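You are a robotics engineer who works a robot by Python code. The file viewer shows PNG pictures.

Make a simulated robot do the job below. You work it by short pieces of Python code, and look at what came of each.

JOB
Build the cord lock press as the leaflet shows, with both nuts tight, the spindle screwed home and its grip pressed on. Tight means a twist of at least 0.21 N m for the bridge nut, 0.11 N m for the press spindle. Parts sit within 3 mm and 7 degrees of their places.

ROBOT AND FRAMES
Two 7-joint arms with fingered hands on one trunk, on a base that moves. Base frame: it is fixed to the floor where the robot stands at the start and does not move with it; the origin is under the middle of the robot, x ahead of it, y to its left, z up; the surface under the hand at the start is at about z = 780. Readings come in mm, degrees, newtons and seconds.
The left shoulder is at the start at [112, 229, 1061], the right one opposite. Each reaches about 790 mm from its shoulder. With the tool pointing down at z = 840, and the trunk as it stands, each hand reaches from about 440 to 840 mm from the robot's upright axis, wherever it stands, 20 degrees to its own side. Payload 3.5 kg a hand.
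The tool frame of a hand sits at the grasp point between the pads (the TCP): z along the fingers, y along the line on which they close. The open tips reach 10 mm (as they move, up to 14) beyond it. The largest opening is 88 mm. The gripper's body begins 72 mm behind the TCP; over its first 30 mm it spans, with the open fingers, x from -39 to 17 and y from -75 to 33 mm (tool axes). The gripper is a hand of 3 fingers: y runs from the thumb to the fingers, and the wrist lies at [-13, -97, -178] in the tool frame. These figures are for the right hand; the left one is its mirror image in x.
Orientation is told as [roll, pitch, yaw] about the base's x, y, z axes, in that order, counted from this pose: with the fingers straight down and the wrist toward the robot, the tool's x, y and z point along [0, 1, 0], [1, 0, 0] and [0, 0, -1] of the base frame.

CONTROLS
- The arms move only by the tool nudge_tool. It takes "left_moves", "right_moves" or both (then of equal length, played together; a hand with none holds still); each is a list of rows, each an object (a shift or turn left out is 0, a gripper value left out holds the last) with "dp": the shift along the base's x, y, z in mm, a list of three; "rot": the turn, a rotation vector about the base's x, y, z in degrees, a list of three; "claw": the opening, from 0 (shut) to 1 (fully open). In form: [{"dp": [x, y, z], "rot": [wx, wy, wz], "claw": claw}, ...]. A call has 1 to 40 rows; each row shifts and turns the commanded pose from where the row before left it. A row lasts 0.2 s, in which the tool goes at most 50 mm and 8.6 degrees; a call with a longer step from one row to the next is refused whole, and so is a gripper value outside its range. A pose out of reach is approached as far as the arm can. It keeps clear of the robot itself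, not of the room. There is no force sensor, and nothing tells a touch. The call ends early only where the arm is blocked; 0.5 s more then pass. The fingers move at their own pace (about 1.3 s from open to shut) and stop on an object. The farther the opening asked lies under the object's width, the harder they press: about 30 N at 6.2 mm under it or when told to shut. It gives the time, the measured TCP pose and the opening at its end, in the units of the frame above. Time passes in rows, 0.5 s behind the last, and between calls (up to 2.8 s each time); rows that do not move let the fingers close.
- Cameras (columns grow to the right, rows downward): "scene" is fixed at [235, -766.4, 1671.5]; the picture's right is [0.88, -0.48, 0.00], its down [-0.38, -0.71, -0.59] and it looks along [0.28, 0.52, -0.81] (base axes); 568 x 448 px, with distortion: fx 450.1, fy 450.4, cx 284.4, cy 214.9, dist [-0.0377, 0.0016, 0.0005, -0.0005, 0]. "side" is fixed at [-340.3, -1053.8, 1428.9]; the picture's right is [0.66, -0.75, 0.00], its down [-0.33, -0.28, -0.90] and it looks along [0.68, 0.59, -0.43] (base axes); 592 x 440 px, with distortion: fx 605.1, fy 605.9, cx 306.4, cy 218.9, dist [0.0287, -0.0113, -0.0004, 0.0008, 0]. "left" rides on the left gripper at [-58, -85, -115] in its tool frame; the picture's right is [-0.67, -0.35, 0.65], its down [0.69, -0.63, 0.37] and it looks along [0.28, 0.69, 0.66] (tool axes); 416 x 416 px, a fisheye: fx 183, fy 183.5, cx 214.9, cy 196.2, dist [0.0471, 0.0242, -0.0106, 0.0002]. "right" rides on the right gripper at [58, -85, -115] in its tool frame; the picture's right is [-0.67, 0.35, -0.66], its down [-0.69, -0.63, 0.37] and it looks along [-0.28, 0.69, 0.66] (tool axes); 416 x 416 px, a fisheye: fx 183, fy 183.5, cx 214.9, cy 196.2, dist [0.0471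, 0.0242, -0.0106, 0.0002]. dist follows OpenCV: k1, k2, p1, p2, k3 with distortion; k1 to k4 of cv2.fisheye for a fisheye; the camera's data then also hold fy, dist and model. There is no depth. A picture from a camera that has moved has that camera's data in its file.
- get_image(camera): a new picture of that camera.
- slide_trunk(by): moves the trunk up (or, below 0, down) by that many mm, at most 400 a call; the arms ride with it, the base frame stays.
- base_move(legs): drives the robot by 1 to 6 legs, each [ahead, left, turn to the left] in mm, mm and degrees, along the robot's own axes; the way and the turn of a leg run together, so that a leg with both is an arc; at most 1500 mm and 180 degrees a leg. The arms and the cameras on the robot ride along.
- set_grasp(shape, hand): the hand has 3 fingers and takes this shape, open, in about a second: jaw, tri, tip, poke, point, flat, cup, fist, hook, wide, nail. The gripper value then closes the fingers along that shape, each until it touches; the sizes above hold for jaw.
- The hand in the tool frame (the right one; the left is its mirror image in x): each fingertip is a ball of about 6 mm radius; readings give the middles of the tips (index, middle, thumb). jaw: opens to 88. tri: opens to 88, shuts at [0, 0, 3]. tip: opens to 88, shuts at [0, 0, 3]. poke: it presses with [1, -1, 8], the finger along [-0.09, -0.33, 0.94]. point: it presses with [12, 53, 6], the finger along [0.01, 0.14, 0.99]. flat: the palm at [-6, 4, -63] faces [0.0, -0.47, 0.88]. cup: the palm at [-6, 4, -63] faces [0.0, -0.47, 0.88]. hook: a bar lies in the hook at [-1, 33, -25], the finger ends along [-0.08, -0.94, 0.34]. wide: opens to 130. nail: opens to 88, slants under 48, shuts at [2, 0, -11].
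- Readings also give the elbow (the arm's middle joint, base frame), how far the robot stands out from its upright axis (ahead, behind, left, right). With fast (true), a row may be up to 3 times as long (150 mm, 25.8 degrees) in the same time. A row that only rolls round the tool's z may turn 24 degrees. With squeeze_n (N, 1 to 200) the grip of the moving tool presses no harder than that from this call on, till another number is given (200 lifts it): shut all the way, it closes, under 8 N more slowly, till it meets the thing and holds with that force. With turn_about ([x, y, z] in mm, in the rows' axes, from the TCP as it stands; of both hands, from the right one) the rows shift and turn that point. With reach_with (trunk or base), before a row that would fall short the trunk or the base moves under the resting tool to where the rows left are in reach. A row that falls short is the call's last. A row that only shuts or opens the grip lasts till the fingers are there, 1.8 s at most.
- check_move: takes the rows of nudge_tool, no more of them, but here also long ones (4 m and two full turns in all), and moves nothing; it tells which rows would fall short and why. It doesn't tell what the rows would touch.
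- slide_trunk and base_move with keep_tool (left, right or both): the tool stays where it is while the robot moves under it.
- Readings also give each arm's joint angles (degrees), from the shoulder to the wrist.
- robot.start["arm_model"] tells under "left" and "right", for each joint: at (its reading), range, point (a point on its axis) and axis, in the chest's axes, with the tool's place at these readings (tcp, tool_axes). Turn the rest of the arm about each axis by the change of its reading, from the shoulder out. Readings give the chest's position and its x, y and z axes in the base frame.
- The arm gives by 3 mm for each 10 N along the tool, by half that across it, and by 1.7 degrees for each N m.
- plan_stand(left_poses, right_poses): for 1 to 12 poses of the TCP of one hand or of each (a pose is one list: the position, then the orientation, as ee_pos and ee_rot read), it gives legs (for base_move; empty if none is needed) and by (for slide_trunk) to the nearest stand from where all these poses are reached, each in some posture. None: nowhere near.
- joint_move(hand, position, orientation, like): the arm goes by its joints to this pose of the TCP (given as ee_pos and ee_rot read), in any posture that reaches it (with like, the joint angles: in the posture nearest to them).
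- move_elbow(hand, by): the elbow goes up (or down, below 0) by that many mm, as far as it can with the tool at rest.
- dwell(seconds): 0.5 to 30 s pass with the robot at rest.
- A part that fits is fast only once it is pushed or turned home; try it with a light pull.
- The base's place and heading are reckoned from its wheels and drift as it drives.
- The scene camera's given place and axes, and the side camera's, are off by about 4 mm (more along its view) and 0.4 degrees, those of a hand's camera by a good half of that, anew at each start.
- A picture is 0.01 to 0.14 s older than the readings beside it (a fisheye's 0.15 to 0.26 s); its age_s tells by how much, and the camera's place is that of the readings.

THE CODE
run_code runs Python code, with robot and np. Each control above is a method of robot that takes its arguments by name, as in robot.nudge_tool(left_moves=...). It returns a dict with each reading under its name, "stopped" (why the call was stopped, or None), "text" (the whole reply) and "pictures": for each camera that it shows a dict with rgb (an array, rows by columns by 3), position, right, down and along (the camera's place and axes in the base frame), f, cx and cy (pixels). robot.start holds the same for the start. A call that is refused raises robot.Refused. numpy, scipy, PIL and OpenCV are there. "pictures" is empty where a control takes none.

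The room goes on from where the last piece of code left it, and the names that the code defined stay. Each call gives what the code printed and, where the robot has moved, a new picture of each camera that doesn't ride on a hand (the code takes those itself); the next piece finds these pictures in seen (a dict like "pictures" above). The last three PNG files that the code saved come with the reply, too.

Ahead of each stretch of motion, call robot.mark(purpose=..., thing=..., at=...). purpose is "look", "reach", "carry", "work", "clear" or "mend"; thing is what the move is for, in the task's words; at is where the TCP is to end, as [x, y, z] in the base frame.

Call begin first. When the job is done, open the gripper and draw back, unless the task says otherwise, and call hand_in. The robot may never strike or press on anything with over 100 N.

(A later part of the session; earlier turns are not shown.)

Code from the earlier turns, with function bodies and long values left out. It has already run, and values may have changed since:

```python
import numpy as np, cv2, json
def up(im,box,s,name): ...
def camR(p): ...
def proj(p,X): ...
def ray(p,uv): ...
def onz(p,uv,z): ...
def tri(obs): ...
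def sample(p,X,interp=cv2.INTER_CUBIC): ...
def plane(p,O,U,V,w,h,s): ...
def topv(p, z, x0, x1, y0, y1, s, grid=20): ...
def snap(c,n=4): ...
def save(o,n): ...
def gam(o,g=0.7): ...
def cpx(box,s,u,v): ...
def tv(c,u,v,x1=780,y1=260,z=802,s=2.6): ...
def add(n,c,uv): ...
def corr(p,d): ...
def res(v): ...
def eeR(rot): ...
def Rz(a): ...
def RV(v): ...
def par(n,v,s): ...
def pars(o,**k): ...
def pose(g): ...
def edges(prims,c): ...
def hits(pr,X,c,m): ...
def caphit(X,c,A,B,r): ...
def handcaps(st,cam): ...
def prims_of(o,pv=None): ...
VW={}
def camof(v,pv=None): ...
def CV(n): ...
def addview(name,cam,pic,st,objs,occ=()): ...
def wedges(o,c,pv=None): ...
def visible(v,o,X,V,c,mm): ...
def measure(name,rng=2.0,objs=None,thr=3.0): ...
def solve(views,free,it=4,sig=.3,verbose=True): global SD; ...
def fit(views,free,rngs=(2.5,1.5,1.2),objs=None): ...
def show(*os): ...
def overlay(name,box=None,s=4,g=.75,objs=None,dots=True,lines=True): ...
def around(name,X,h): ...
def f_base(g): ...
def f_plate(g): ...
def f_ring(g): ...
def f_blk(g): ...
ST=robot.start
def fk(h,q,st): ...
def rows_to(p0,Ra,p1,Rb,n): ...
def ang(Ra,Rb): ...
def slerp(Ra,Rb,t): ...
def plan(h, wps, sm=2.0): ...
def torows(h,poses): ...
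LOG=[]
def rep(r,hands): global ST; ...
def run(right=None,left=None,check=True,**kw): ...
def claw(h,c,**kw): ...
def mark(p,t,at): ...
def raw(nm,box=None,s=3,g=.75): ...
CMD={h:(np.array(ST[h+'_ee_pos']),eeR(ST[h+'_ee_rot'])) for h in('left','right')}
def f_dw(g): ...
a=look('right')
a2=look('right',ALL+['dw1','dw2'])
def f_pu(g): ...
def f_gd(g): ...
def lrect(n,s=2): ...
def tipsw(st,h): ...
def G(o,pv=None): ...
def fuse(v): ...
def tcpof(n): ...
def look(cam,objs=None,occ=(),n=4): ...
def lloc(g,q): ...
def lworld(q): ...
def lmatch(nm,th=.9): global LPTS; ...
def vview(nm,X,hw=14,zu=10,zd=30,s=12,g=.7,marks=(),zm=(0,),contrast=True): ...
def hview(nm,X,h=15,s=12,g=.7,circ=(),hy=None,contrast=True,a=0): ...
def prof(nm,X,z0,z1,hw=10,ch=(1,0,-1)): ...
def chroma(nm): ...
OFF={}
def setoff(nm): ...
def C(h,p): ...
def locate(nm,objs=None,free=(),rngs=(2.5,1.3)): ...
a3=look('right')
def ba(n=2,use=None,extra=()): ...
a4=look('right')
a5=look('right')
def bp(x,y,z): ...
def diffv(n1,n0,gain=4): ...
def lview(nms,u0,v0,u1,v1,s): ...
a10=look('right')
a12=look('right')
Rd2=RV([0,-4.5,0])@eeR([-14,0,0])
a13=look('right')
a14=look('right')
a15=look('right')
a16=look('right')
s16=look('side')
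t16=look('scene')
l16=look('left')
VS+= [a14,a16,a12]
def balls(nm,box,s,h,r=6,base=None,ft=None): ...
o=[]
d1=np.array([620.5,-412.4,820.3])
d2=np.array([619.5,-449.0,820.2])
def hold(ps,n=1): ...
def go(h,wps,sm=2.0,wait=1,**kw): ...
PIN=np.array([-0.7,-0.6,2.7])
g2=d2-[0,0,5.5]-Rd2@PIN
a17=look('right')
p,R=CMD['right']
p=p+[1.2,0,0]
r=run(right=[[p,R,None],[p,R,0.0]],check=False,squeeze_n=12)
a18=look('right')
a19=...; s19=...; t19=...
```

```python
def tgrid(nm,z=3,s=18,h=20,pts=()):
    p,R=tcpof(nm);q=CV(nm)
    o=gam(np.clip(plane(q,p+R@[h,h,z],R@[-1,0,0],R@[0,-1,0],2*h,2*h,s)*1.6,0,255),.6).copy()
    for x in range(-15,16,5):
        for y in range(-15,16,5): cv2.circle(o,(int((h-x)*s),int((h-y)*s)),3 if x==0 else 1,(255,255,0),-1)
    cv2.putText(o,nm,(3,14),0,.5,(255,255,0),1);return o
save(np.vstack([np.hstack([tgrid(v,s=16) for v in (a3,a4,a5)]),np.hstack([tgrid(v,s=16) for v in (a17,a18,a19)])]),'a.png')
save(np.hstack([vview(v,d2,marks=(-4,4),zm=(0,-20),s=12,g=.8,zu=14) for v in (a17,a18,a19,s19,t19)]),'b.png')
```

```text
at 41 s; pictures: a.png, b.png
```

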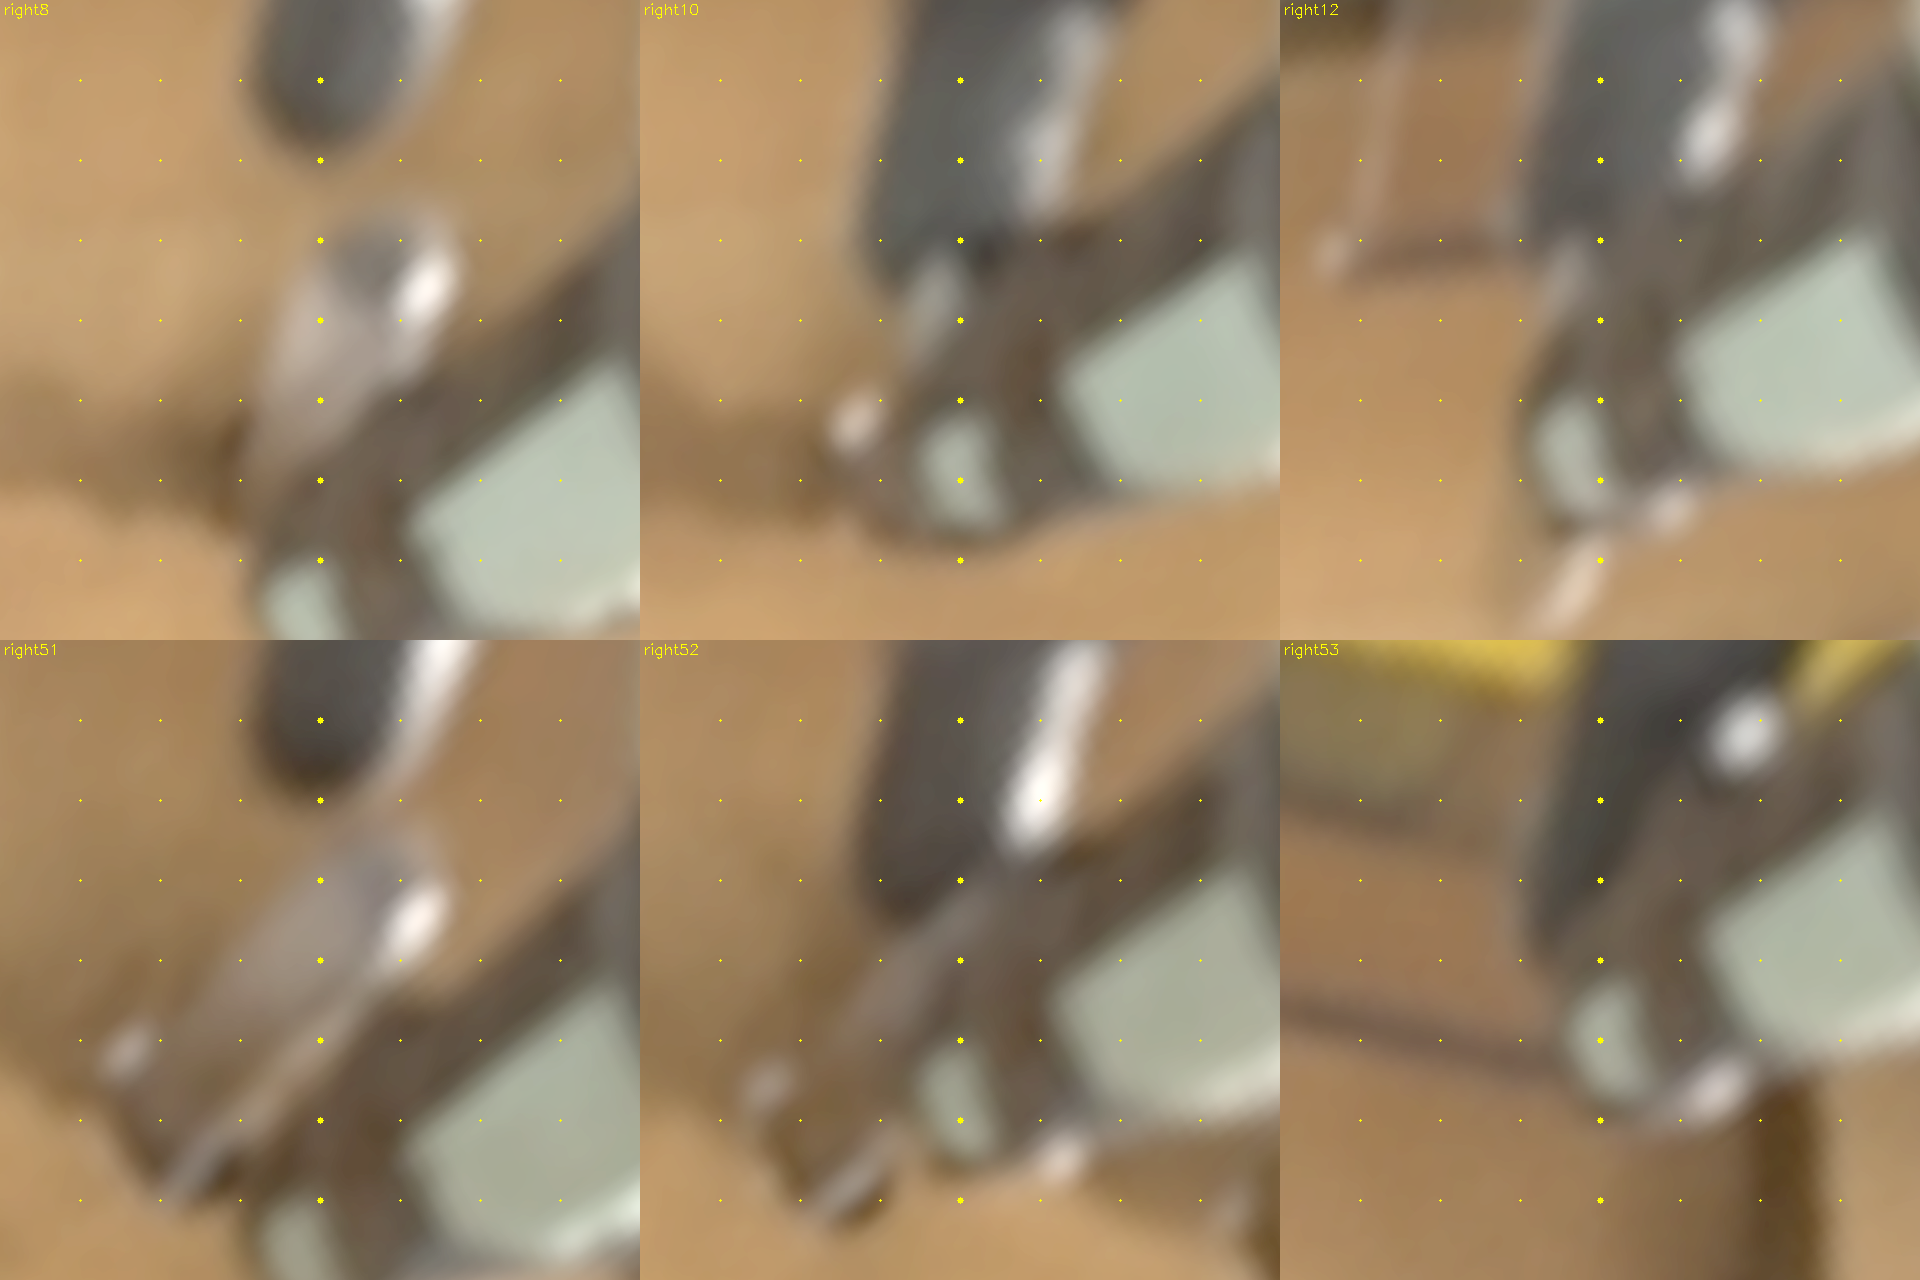

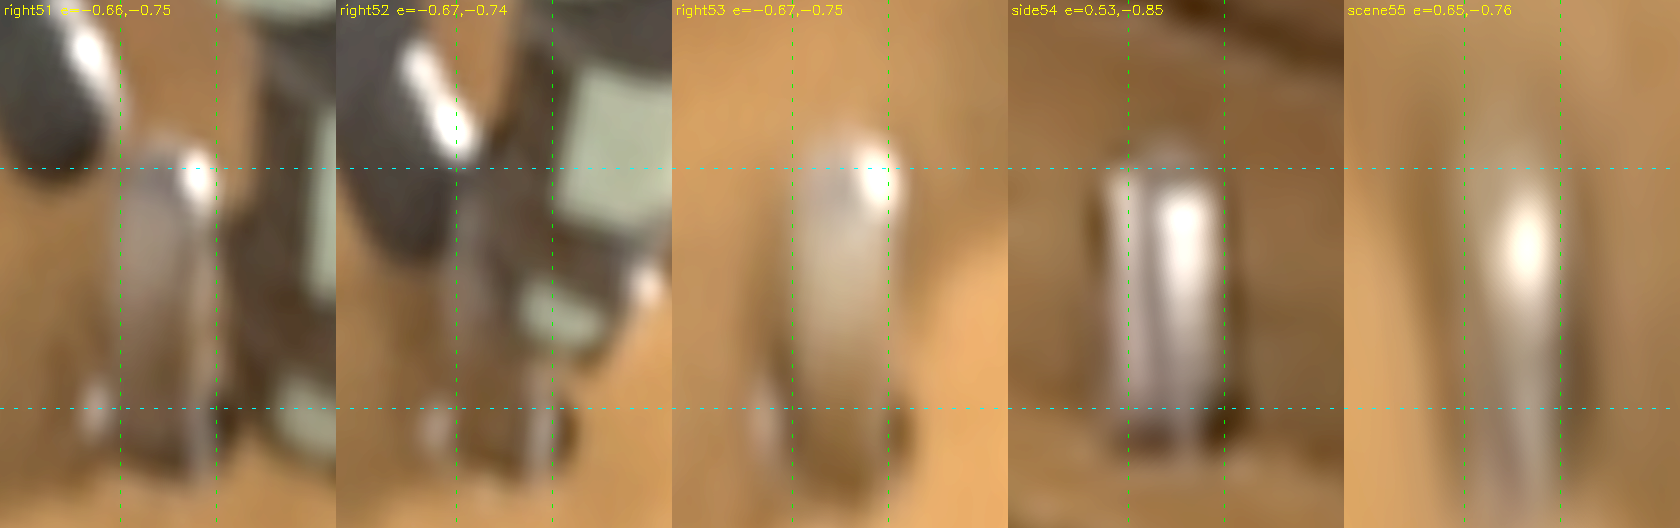

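```python
mark('mend','dowel',[620,-450,818])
d2=np.array([619.6,-449.0,820.2])
PIN=np.array([1.6,-0.4,2.7])
g2=d2-[0,0,5.0]-Rd2@PIN;print(g2)
OFF['right']=(np.array([-1.9,1.6,1.3]),np.eye(3))
go('right',[(C('right',g2+[0,0,22]),Rd2,10,0.2),(C('right',g2),Rd2,10)],sm=1.5)
a20=look('right');locate(a20)
p,R=tcpof(a20);print('dowel in tool',R.T@(d2-[0,0,5.0]-p),'rest',g2-p)
save(np.hstack([vview(a20,d2,marks=(-4,4),zm=(0,-20),s=16,g=.9,zu=14,zd=26),tgrid(a20,s=16)]),'a.png')
```

```text
[ 619.76 -449.9   818.23]
t 42.9 right [619.6, -450.9, 818.0] [-13.7, -4.6, 0.1] err [-2.06  0.6   1.07] [ 0.3  -0.1   0.12] w 18.7 [[0.4, 15.1, 3.2], [-6.9, -3.1, -40.3], [-1.0, -15.5, 1.8]]
{'right57': (166, 0.2)}
right57 0=0.40(0.04) 1=-0.45(0.06) 2=2.66(0.06) 3=-0.02(0.03) 4=0.01(0.02) 5=-0.00(0.02)
true [ 620.81 -450.9   820.46] off [-0.85  0.6   3.53] [ 0.28 -0.07  0.13]
dowel in tool [ 3.07 -1.62  4.55] rest [-1.05  1.   -2.23]
at 43 s; pictures: scene, side, a.png
```

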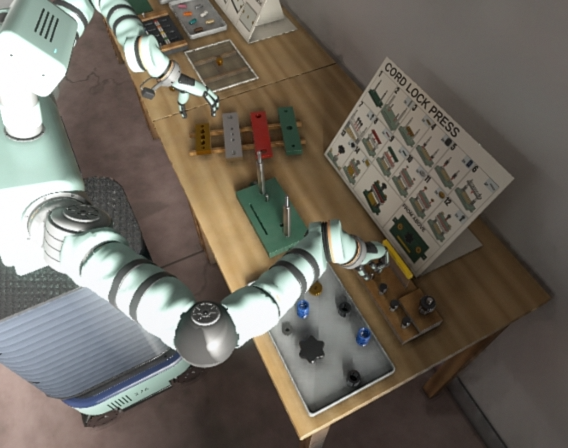

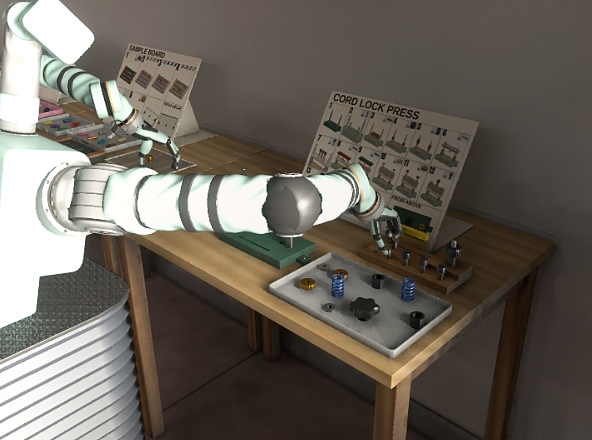

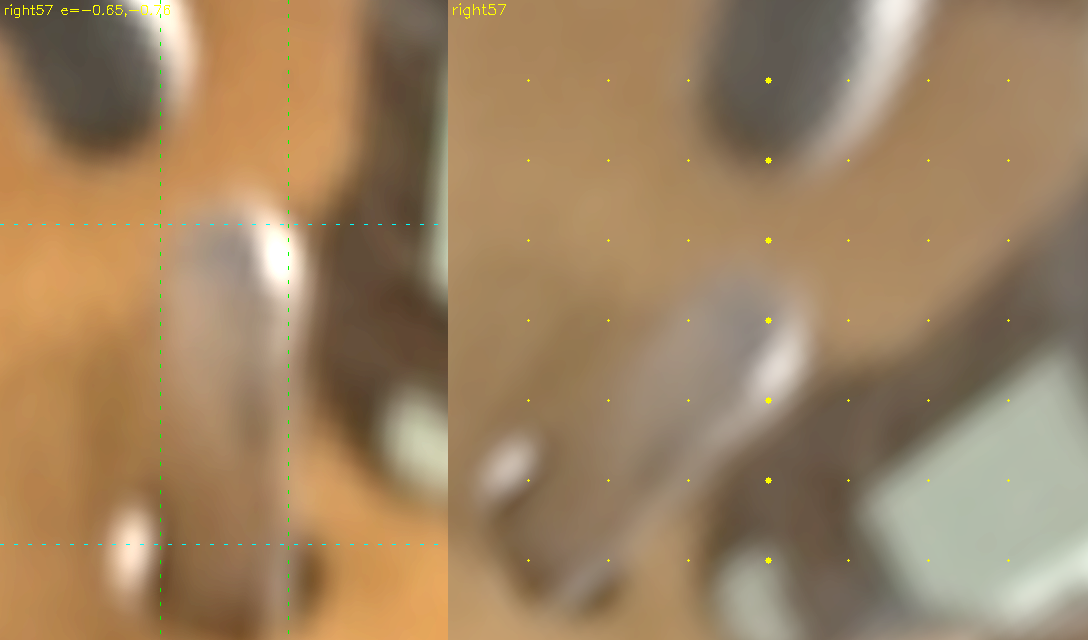

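```python
r=robot.get_image(camera='right');print(r['pictures']['right']['age_s'],r['pictures']['right']['position'],VW[a20]['tcp'][0],VW[a20]['dif'])
a21=look('right');locate(a21)
print([ (l[0]['t']) for l in LOG])
p,R=tcpof(a21);print('dowel in tool',R.T@(d2-[0,0,5.0]-p),'rest',g2-p)
s21=look('side');t21=look('scene')
save(np.hstack([tgrid(a20,s=16),tgrid(a21,s=16)]),'a.png')
save(np.hstack([balls(s21,around(s21,d2,25),14,'right',r=5),balls(t21,around(t21,d2,25),14,'right',r=5)]),'b.png')
```

```text
0.218 [ 528.5 -366.6  908.5] [ 620.41 -450.45  817.8 ] (array([ 1.61,  0.89, -0.39]), np.float64(0.04786685230001362))
{'right58': (167, 0.2)}
right58 0=0.41(0.04) 1=-0.44(0.06) 2=2.68(0.06) 3=-0.03(0.03) 4=0.01(0.02) 5=-0.01(0.02)
true [ 620.82 -450.9   820.48] off [-0.85  0.6   3.55] [ 0.27 -0.07  0.13]
[0.9, 3.8, 6.1, 7.8, 9.4, 11.3, 15.8, 17.4, 18.5, 19.7, 21.4, 23.3, 24.8, 28.9, 30.3, 32.4, 34.1, 37.7, 39.4, 41.2, 42.9]
dowel in tool [ 3.07 -1.63  4.57] rest [-1.05  1.   -2.25]
at 43 s; pictures: a.png, b.png
```

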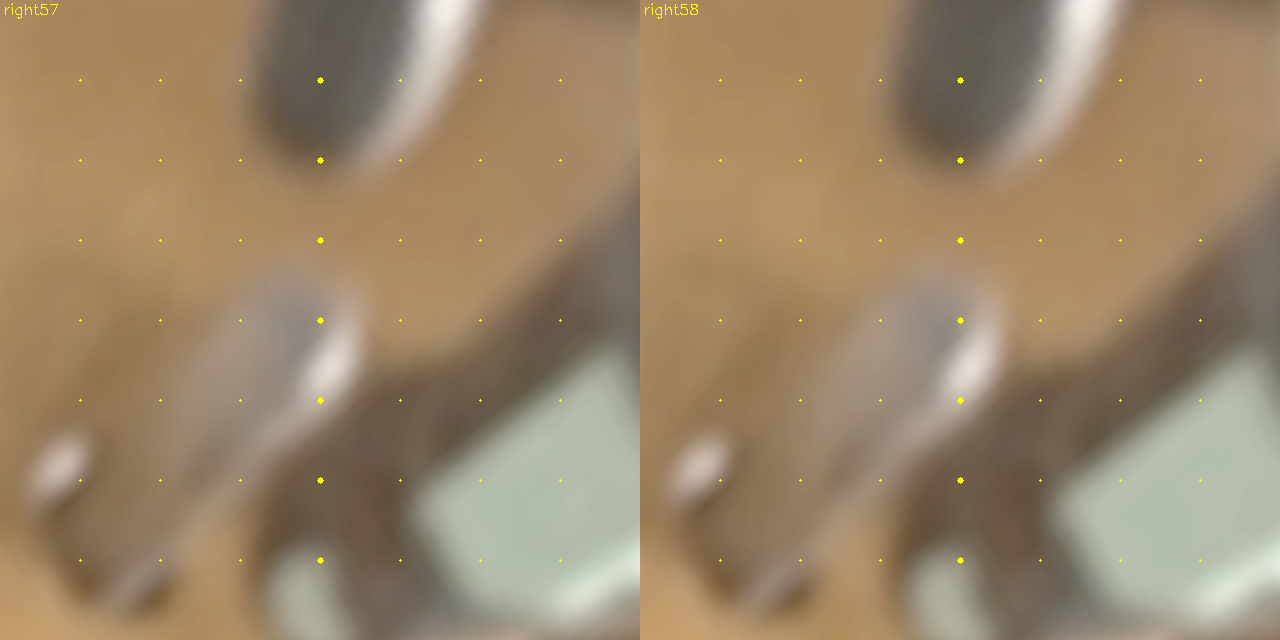

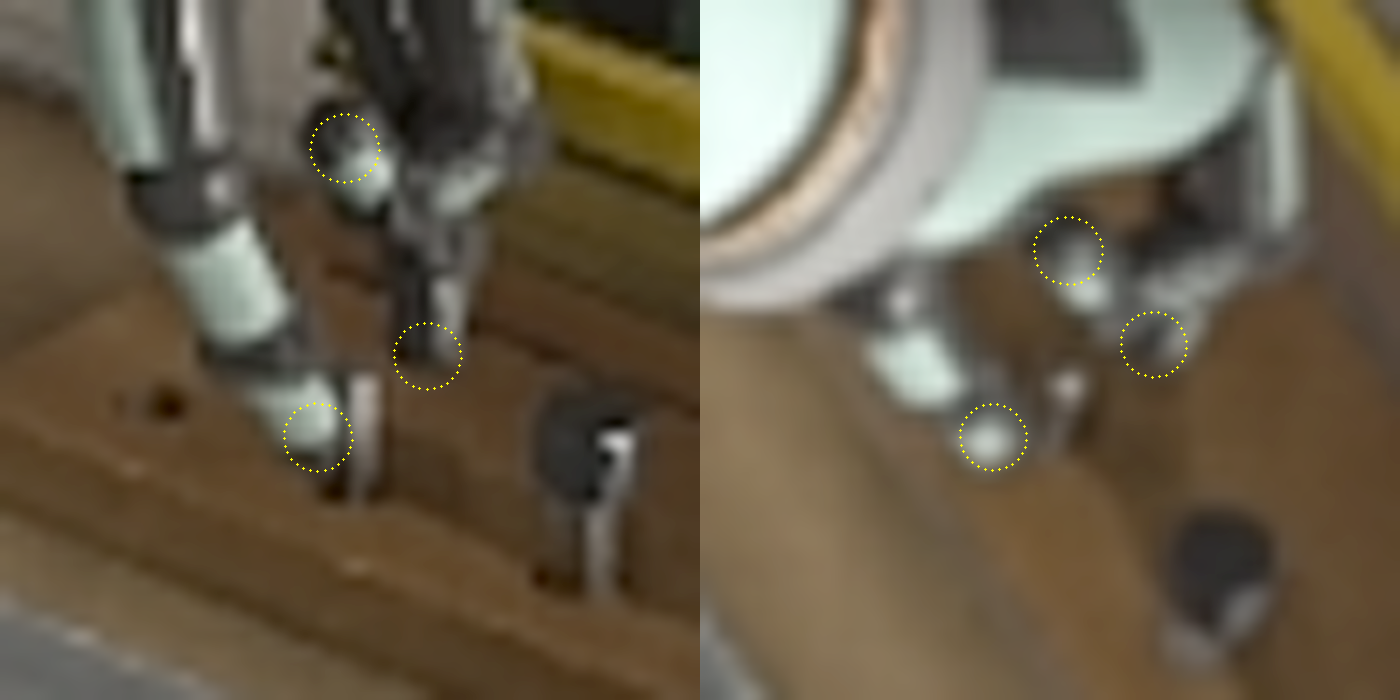

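```python
def go(h,wps,sm=2.0,wait=3,**kw): return run(**{h:hold(plan(h,wps,sm),wait)},**kw)
def dwell(s=.5): rep(robot.dwell(seconds=s),[])
dwell();print(ST['right_ee_pos'],ST['t'])
a21=look('right');locate(a21)
p,R=tcpof(a21);print('dowel in tool',R.T@(d2-[0,0,5.0]-p),'rest',g2-p)
save(np.hstack([vview(a21,d2,marks=(-4,4),zm=(0,-20),s=16,g=.9,zu=14,zd=26),tgrid(a21,s=16)]),'a.png')
```

```text
[619.6, -450.8, 818.0] 43.4
{'right61': (169, 0.23)}
right61 0=-0.51(0.04) 1=-0.13(0.06) 2=0.58(0.06) 3=0.01(0.03) 4=-0.03(0.02) 5=-0.03(0.02)
true [ 619.9  -450.53  818.37] off [-1.76  0.97  1.44] [ 0.31 -0.1   0.11]
dowel in tool [ 2.23 -0.55  2.68] rest [-0.14  0.63 -0.14]
at 43 s; pictures: scene, side, a.png
```

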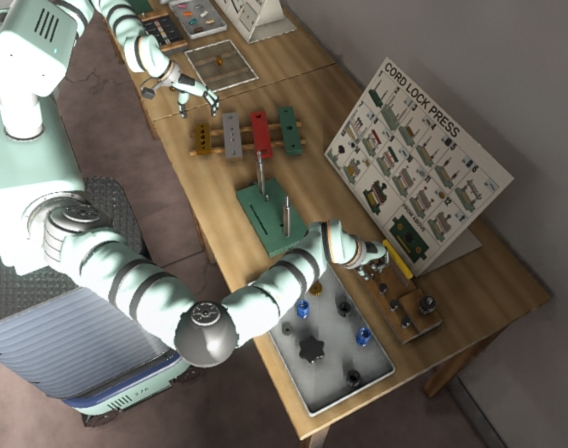

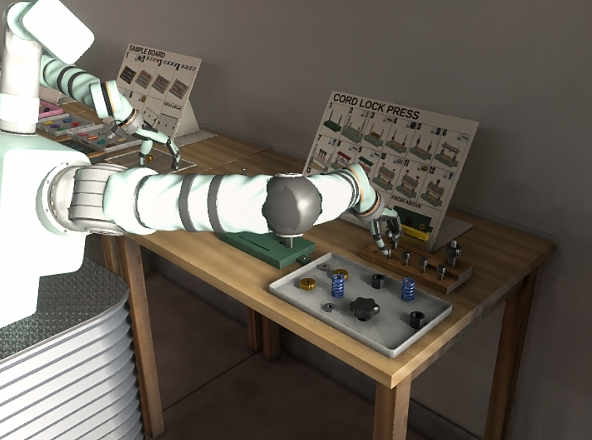

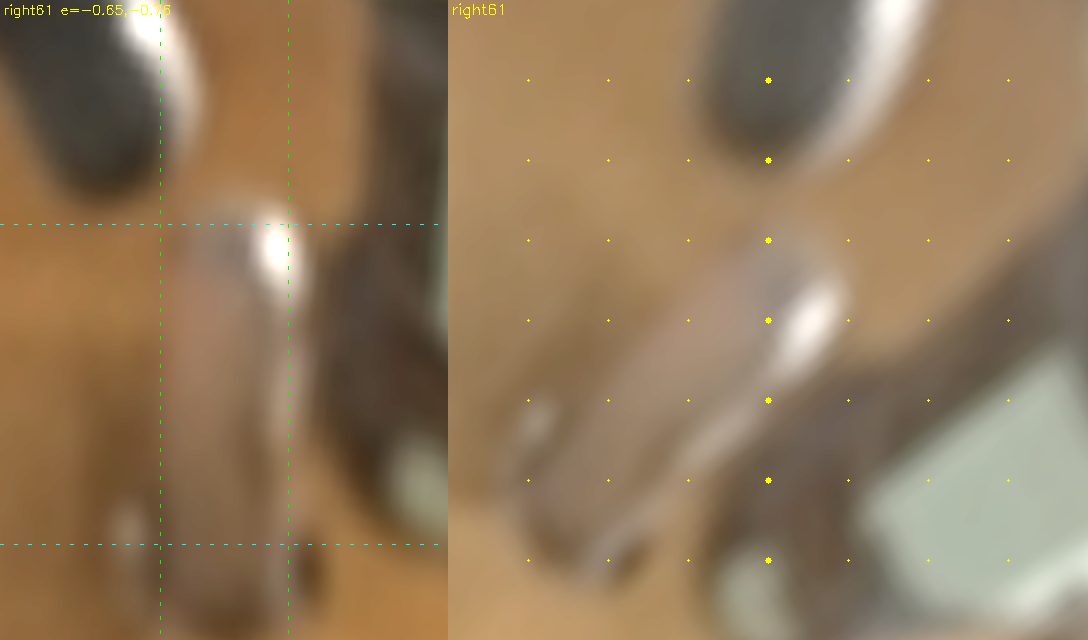

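```python
p,R=CMD['right']
r=run(right=hold([[p,R,0.0]],3),check=False,squeeze_n=6)
a22=look('right');locate(a22);s22=look('side');t22=look('scene')
save(np.hstack([vview(a22,d2,marks=(-4,4),zm=(0,-20),s=16,g=.9,zu=14,zd=26),tgrid(a22,s=16),vview(s22,d2,marks=(-4,4),zm=(0,-20),s=16,g=.9,zu=14,zd=26)]),'a.png')
```

```text
t 45.5 right [620.2, -451.9, 818.7] [-13.8, -4.6, 0.1] err [-1.46 -0.4   1.77] [ 0.2  -0.1   0.12] w 0.0 [[1.2, 3.6, 2.4], [-7.0, -2.3, -47.7], [-1.2, -3.6, 2.0]]
{'right62': (180, 0.22)}
right62 0=-0.48(0.04) 1=0.39(0.05) 2=-0.22(0.06) 3=0.05(0.03) 4=-0.03(0.02) 5=-0.03(0.02)
true [ 619.98 -451.68  818.35] off [-1.68 -0.19  1.42] [ 0.24 -0.1   0.06]
at 46 s; pictures: scene, side, a.png
```

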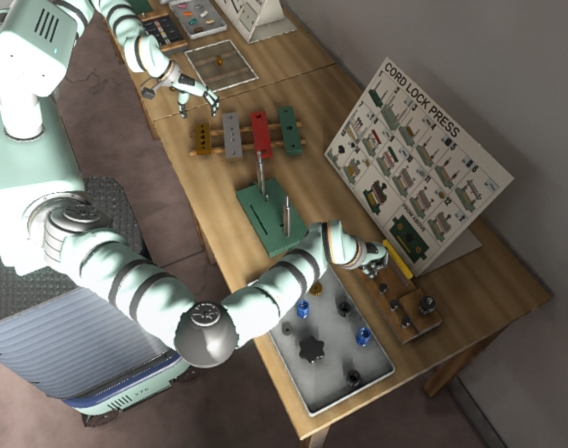

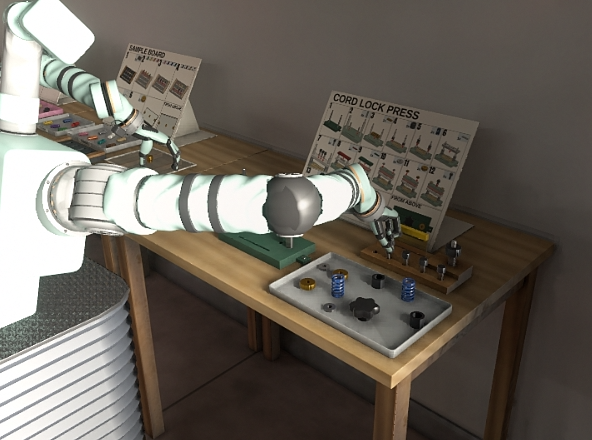

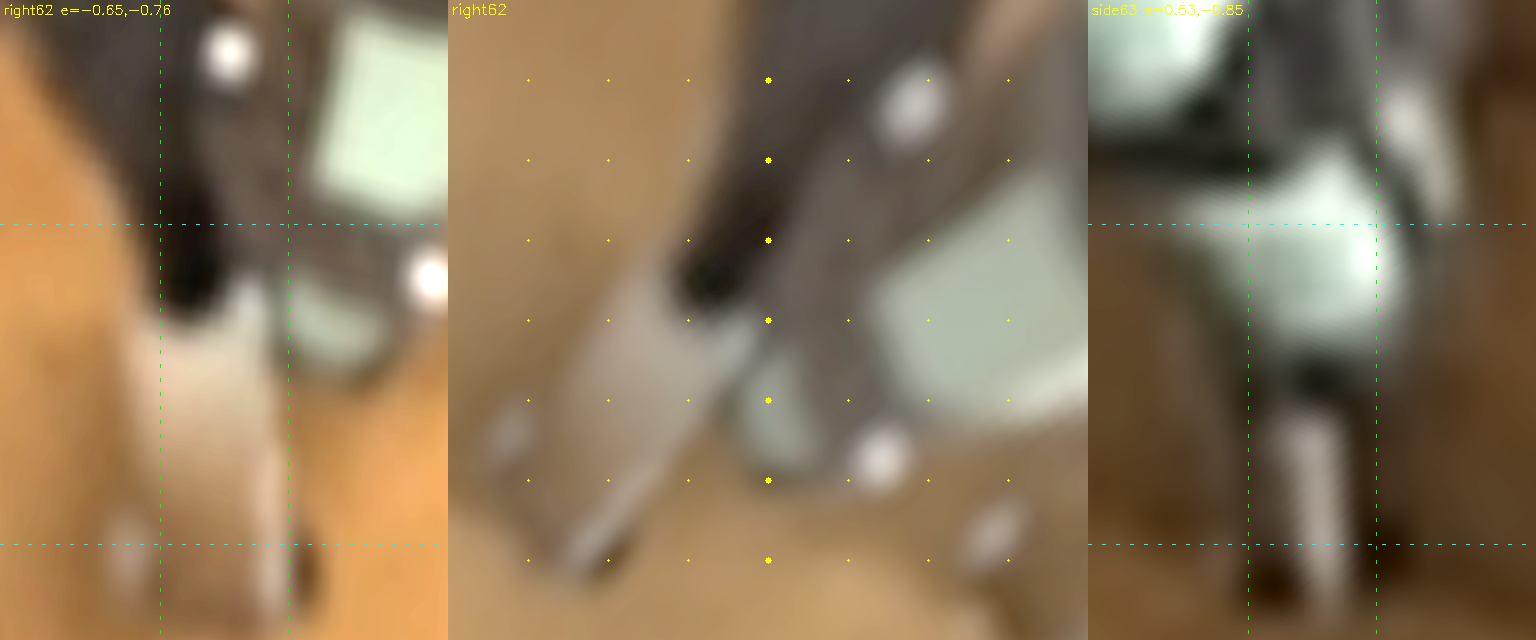

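```python
p,R=CMD['right'];p=p+[0,0.9,-0.8]
r=run(right=hold([[CMD['right'][0],R,0.15],[p,R,None]],3),check=False,squeeze_n=7)
a23=look('right');locate(a23);s23=look('side');t23=look('scene')
p,R=tcpof(a23);print('dowel in tool',R.T@(np.r_[d2[:2],p[2]-2.6]-p))
save(np.hstack([vview(a23,d2,marks=(-4,4),zm=(0,-20),s=14,g=.9,zu=14,zd=26),tgrid(a23,s=14),vview(s23,d2,marks=(-4,4),zm=(0,-20),s=14,g=.9,zu=14,zd=26),vview(t23,d2,marks=(-4,4),zm=(0,-20),s=14,g=.9,zu=14,zd=26)]),'a.png')
```

```text
t 47.3 right [620.1, -451.0, 817.1] [-13.7, -4.6, 0.1] err [-1.56 -0.4   0.97] [ 0.3  -0.1   0.12] w 12.7 [[0.9, 12.3, 4.4], [-7.0, -3.5, -40.9], [-0.5, -14.0, 2.4]]
{'right65': (174, 0.18)}
right65 0=-0.25(0.04) 1=1.11(0.06) 2=-0.09(0.06) 3=0.03(0.03) 4=-0.01(0.02) 5=-0.03(0.02)
true [ 619.93 -449.4   816.99] off [-1.73  1.2   0.86] [ 0.29 -0.09  0.07]
dowel in tool [ 1.   -0.54  2.4 ]
at 47 s; pictures: scene, side, a.png
```

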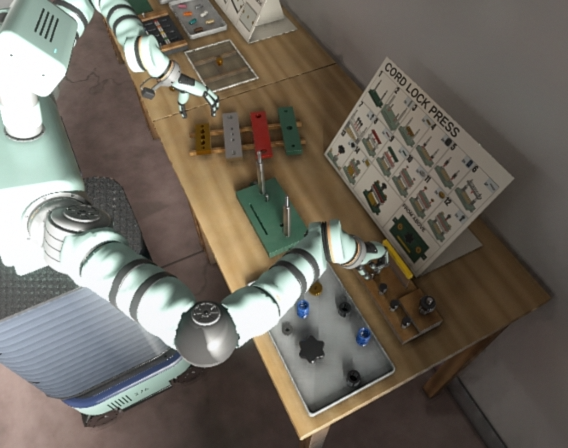

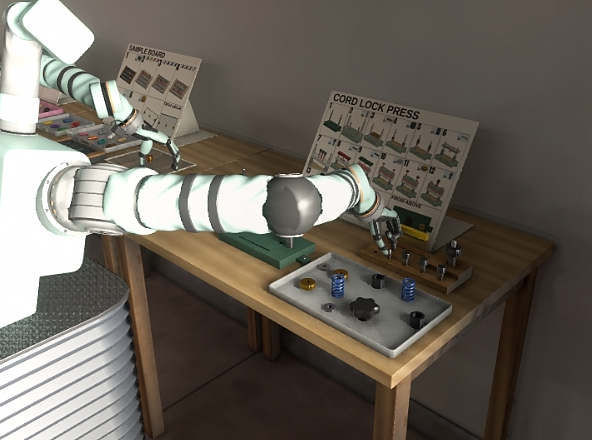

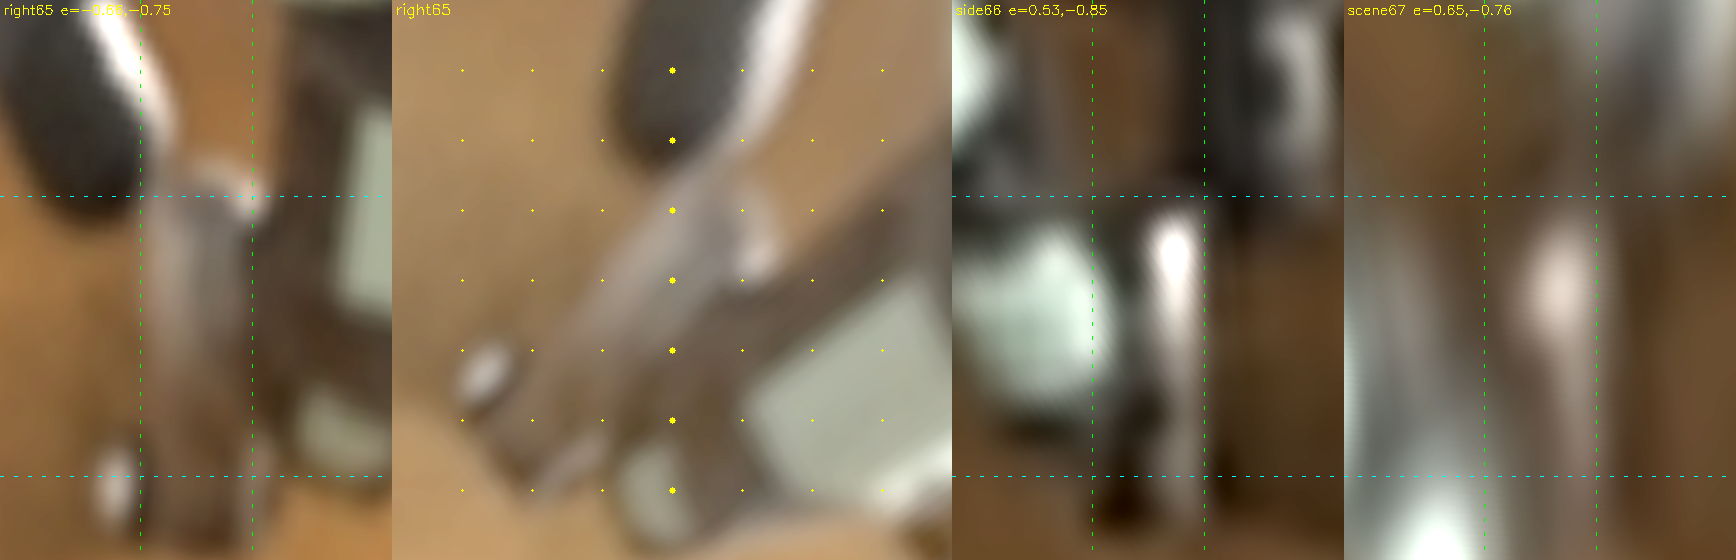

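```python
p,R=CMD['right'];p=p+[0,0.3,0]
r=run(right=hold([[p,R,None],[p,R,0.025]],3),check=False,squeeze_n=8)
a24=look('right');locate(a24);s24=look('side');t24=look('scene')
save(np.hstack([vview(a24,d2,marks=(-4,4),zm=(0,-20),s=14,g=.9,zu=14,zd=26),tgrid(a24,s=14),vview(s24,d2,marks=(-4,4),zm=(0,-20),s=14,g=.9,zu=14,zd=26),vview(t24,d2,marks=(-4,4),zm=(0,-20),s=14,g=.9,zu=14,zd=26)]),'a.png')
```

```text
t 48.6 right [620.1, -451.0, 817.1] [-13.7, -4.6, 0.1] err [-1.56 -0.7   0.97] [ 0.3  -0.1   0.12] w 5.5 [[1.4, 6.7, 2.7], [-7.4, -3.1, -44.2], [-0.1, -7.9, 2.2]]
{'right68': (181, 0.24)}
right68 0=-0.09(0.04) 1=1.00(0.05) 2=-0.08(0.06) 3=0.03(0.03) 4=-0.01(0.02) 5=-0.02(0.02)
true [ 620.1 -449.5  817. ] off [-1.57  0.8   0.87] [ 0.3  -0.09  0.09]
at 49 s; pictures: scene, side, a.png
```

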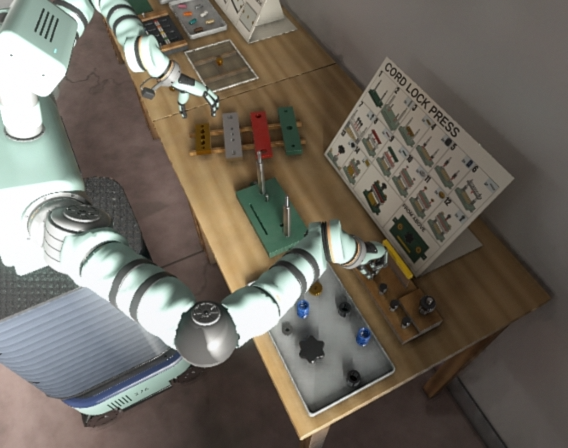

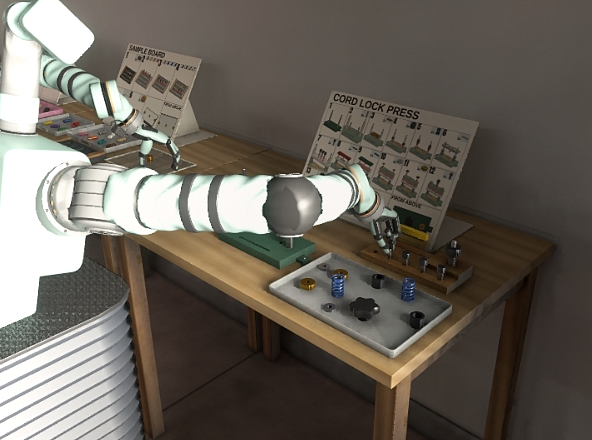

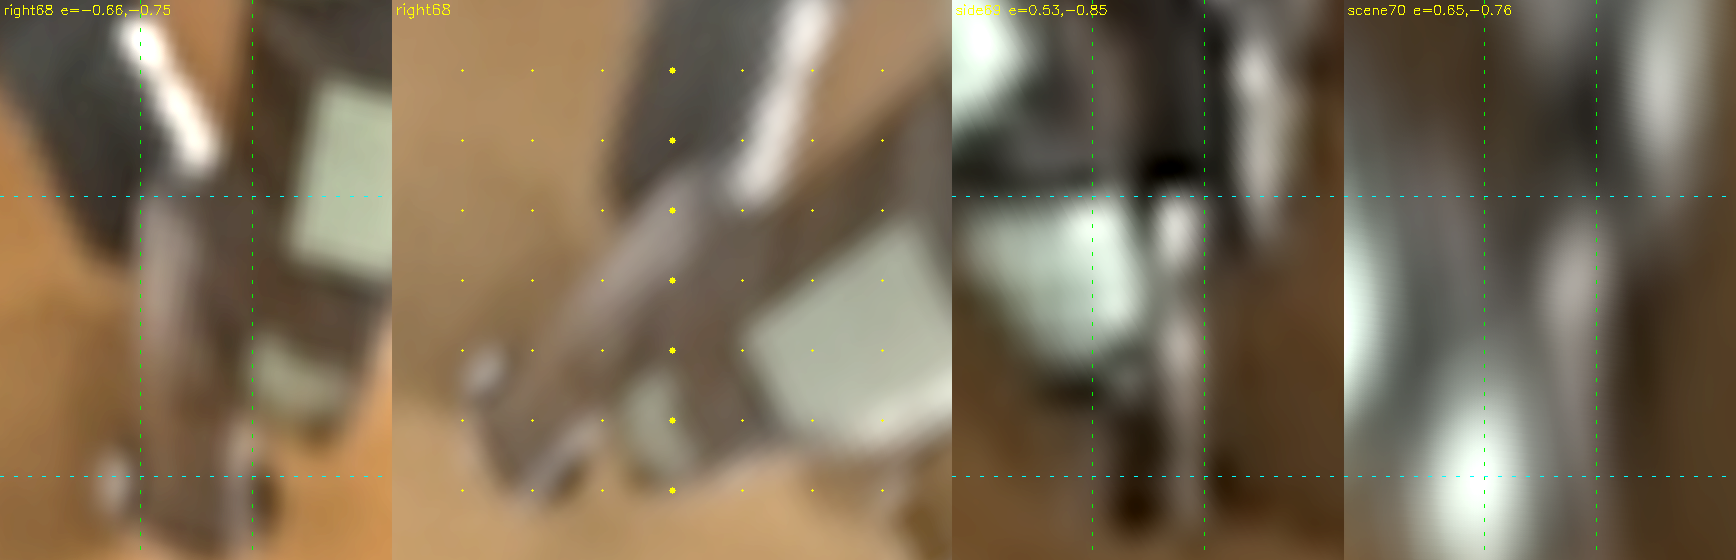

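```python
mark('carry','dowel',[512.5,-236,822])
p,R=CMD['right']
go('right',[(p+[0,0,8],R,4)],sm=1)
a25=look('right');locate(a25);s25=look('side');t25=look('scene')
dd=tcpof(a25)[0]+d2-tcpof(a24)[0]
save(np.hstack([vview(a25,dd,marks=(-4,4),zm=(0,-20),s=14,g=.9,zu=10,zd=30),tgrid(a25,s=14),vview(s25,dd,marks=(-4,4),zm=(0,-20),s=14,g=.9,zu=10,zd=30),vview(t25,dd,marks=(-4,4),zm=(0,-20),s=14,g=.9,zu=10,zd=30)]),'a.png')
```

```text
t 49.9 right [620.2, -449.4, 824.3] [-13.7, -4.6, 0.1] err [-1.46  0.9   0.17] [ 0.3  -0.1   0.12] w 5.4 [[1.4, 6.7, 2.7], [-6.9, -1.5, -49.2], [-0.1, -7.9, 2.2]]
{'right71': (186, 0.19)}
right71 0=-0.54(0.04) 1=-0.32(0.05) 2=1.03(0.06) 3=0.00(0.03) 4=-0.04(0.02) 5=0.02(0.02)
true [ 619.76 -449.72  825.32] off [-1.9   0.58  1.19] [ 0.3  -0.09  0.09]
at 50 s; pictures: scene, side, a.png
```

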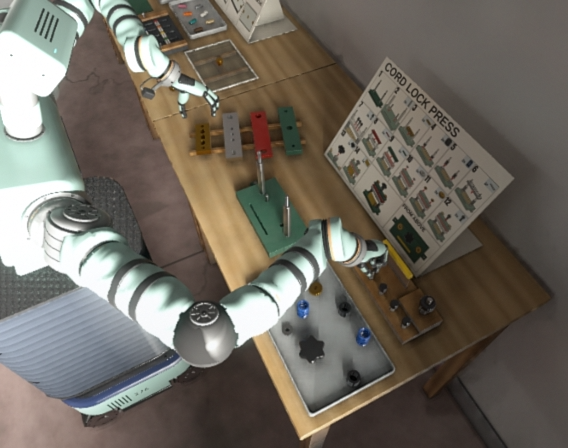

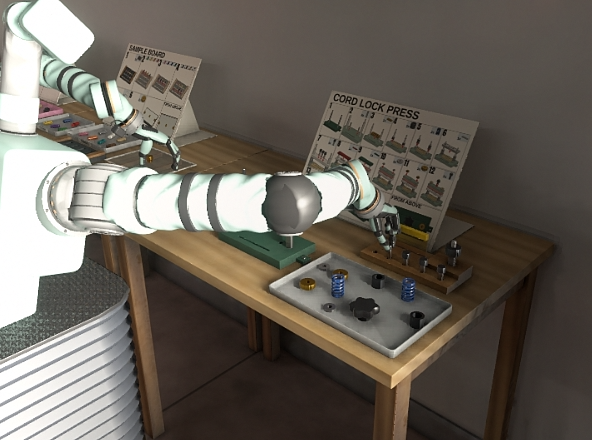

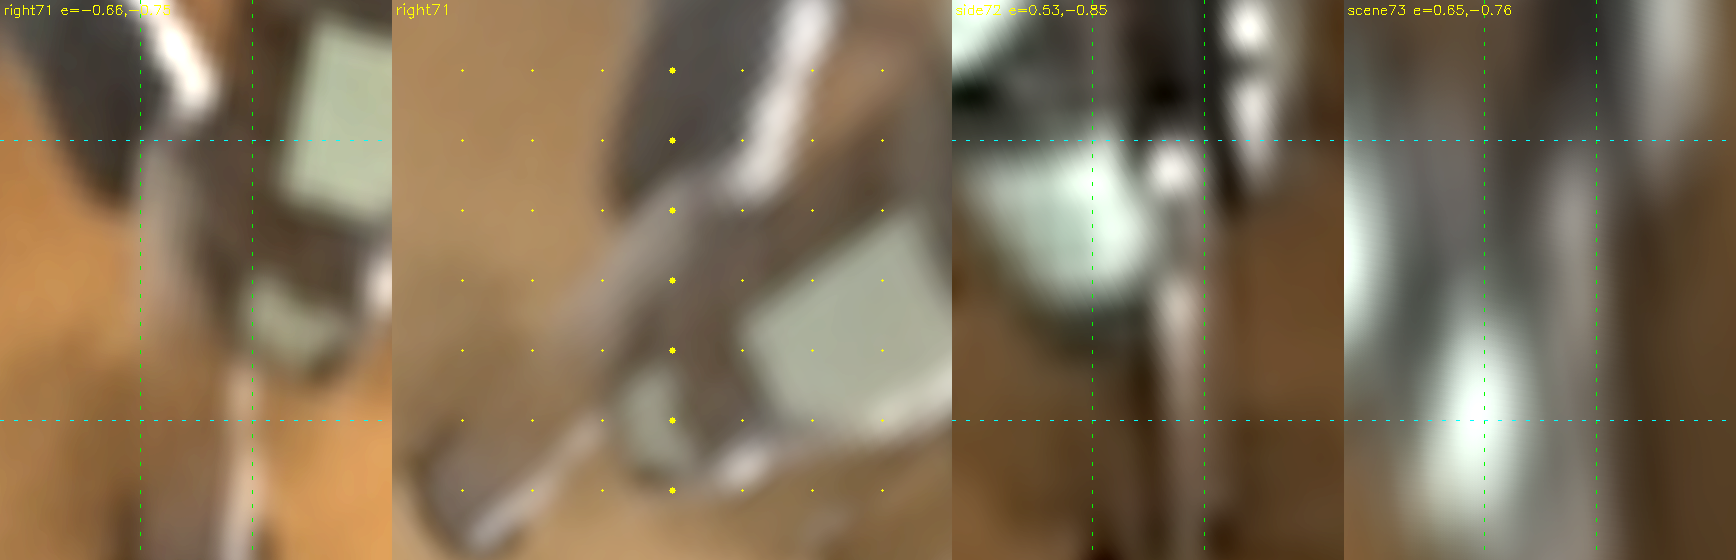

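```python
hR=bp(0,-41.8,0);hL=bp(0,41.8,0);print(hR,bp(0,-69.7,141.6))
p,R=CMD['right']
go('right',[(p+[0,0,12],R,8),(p+[0,0,45],R,20),([598,-400,950],R,32),([545,-300,992],R,35),([516,-226,992],R,30),(C('right',hR+[0,8,100]),R,30),(C('right',hR+[0.4,-0.3,42]),R,18)])
a26=look('right');locate(a26);s26=look('side');t26=look('scene');l26=look('left');locate(l26)
dd=hR+[0,0,tcpof(a26)[0][2]+3.2-hR[2]]
save(np.hstack([raw(a26,around(a26,dd,45),9),raw(l26,around(l26,dd,45),9)]),'a.png')
save(np.hstack([vview(v,dd,marks=(-4,4),zm=(0,-32,hR[2]-dd[2]),s=12,g=.9,zu=10,zd=60) for v in (a26,l26,diffv(l26,l16),diffv(s26,'side0'),diffv(t26,t16))]),'b.png')
```

```text
[ 512.68 -235.39  804.06] [ 511.63 -263.27  945.66]
t 54.8 right [513.2, -235.1, 847.0] [-13.7, -4.5, 0.1] err [-1.78  1.17  2.13] [0.3  0.   0.12] w 5.3 [[1.4, 6.7, 2.7], [-6.9, -1.5, -49.2], [-0.1, -7.9, 2.2]]
{'right74': (669, 0.28)}
right74 0=-0.51(0.04) 1=-0.73(0.04) 2=1.14(0.05) 3=-0.08(0.01) 4=-0.10(0.01) 5=-0.04(0.01)
true [ 512.95 -235.52  847.43] off [-2.03  0.75  2.56] [ 0.19 -0.14  0.01]
{'left77': (672, 0.14)}
left77 0=0.57(0.07) 1=-0.22(0.08) 2=0.02(0.13) 3=0.07(0.02) 4=-0.07(0.02) 5=-0.03(0.01)
true [460.   109.57 902.65] off [-1.    1.57  2.65] [-0.12  0.08  0.22]
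at 55 s; pictures: scene, side, a.png, b.png
```

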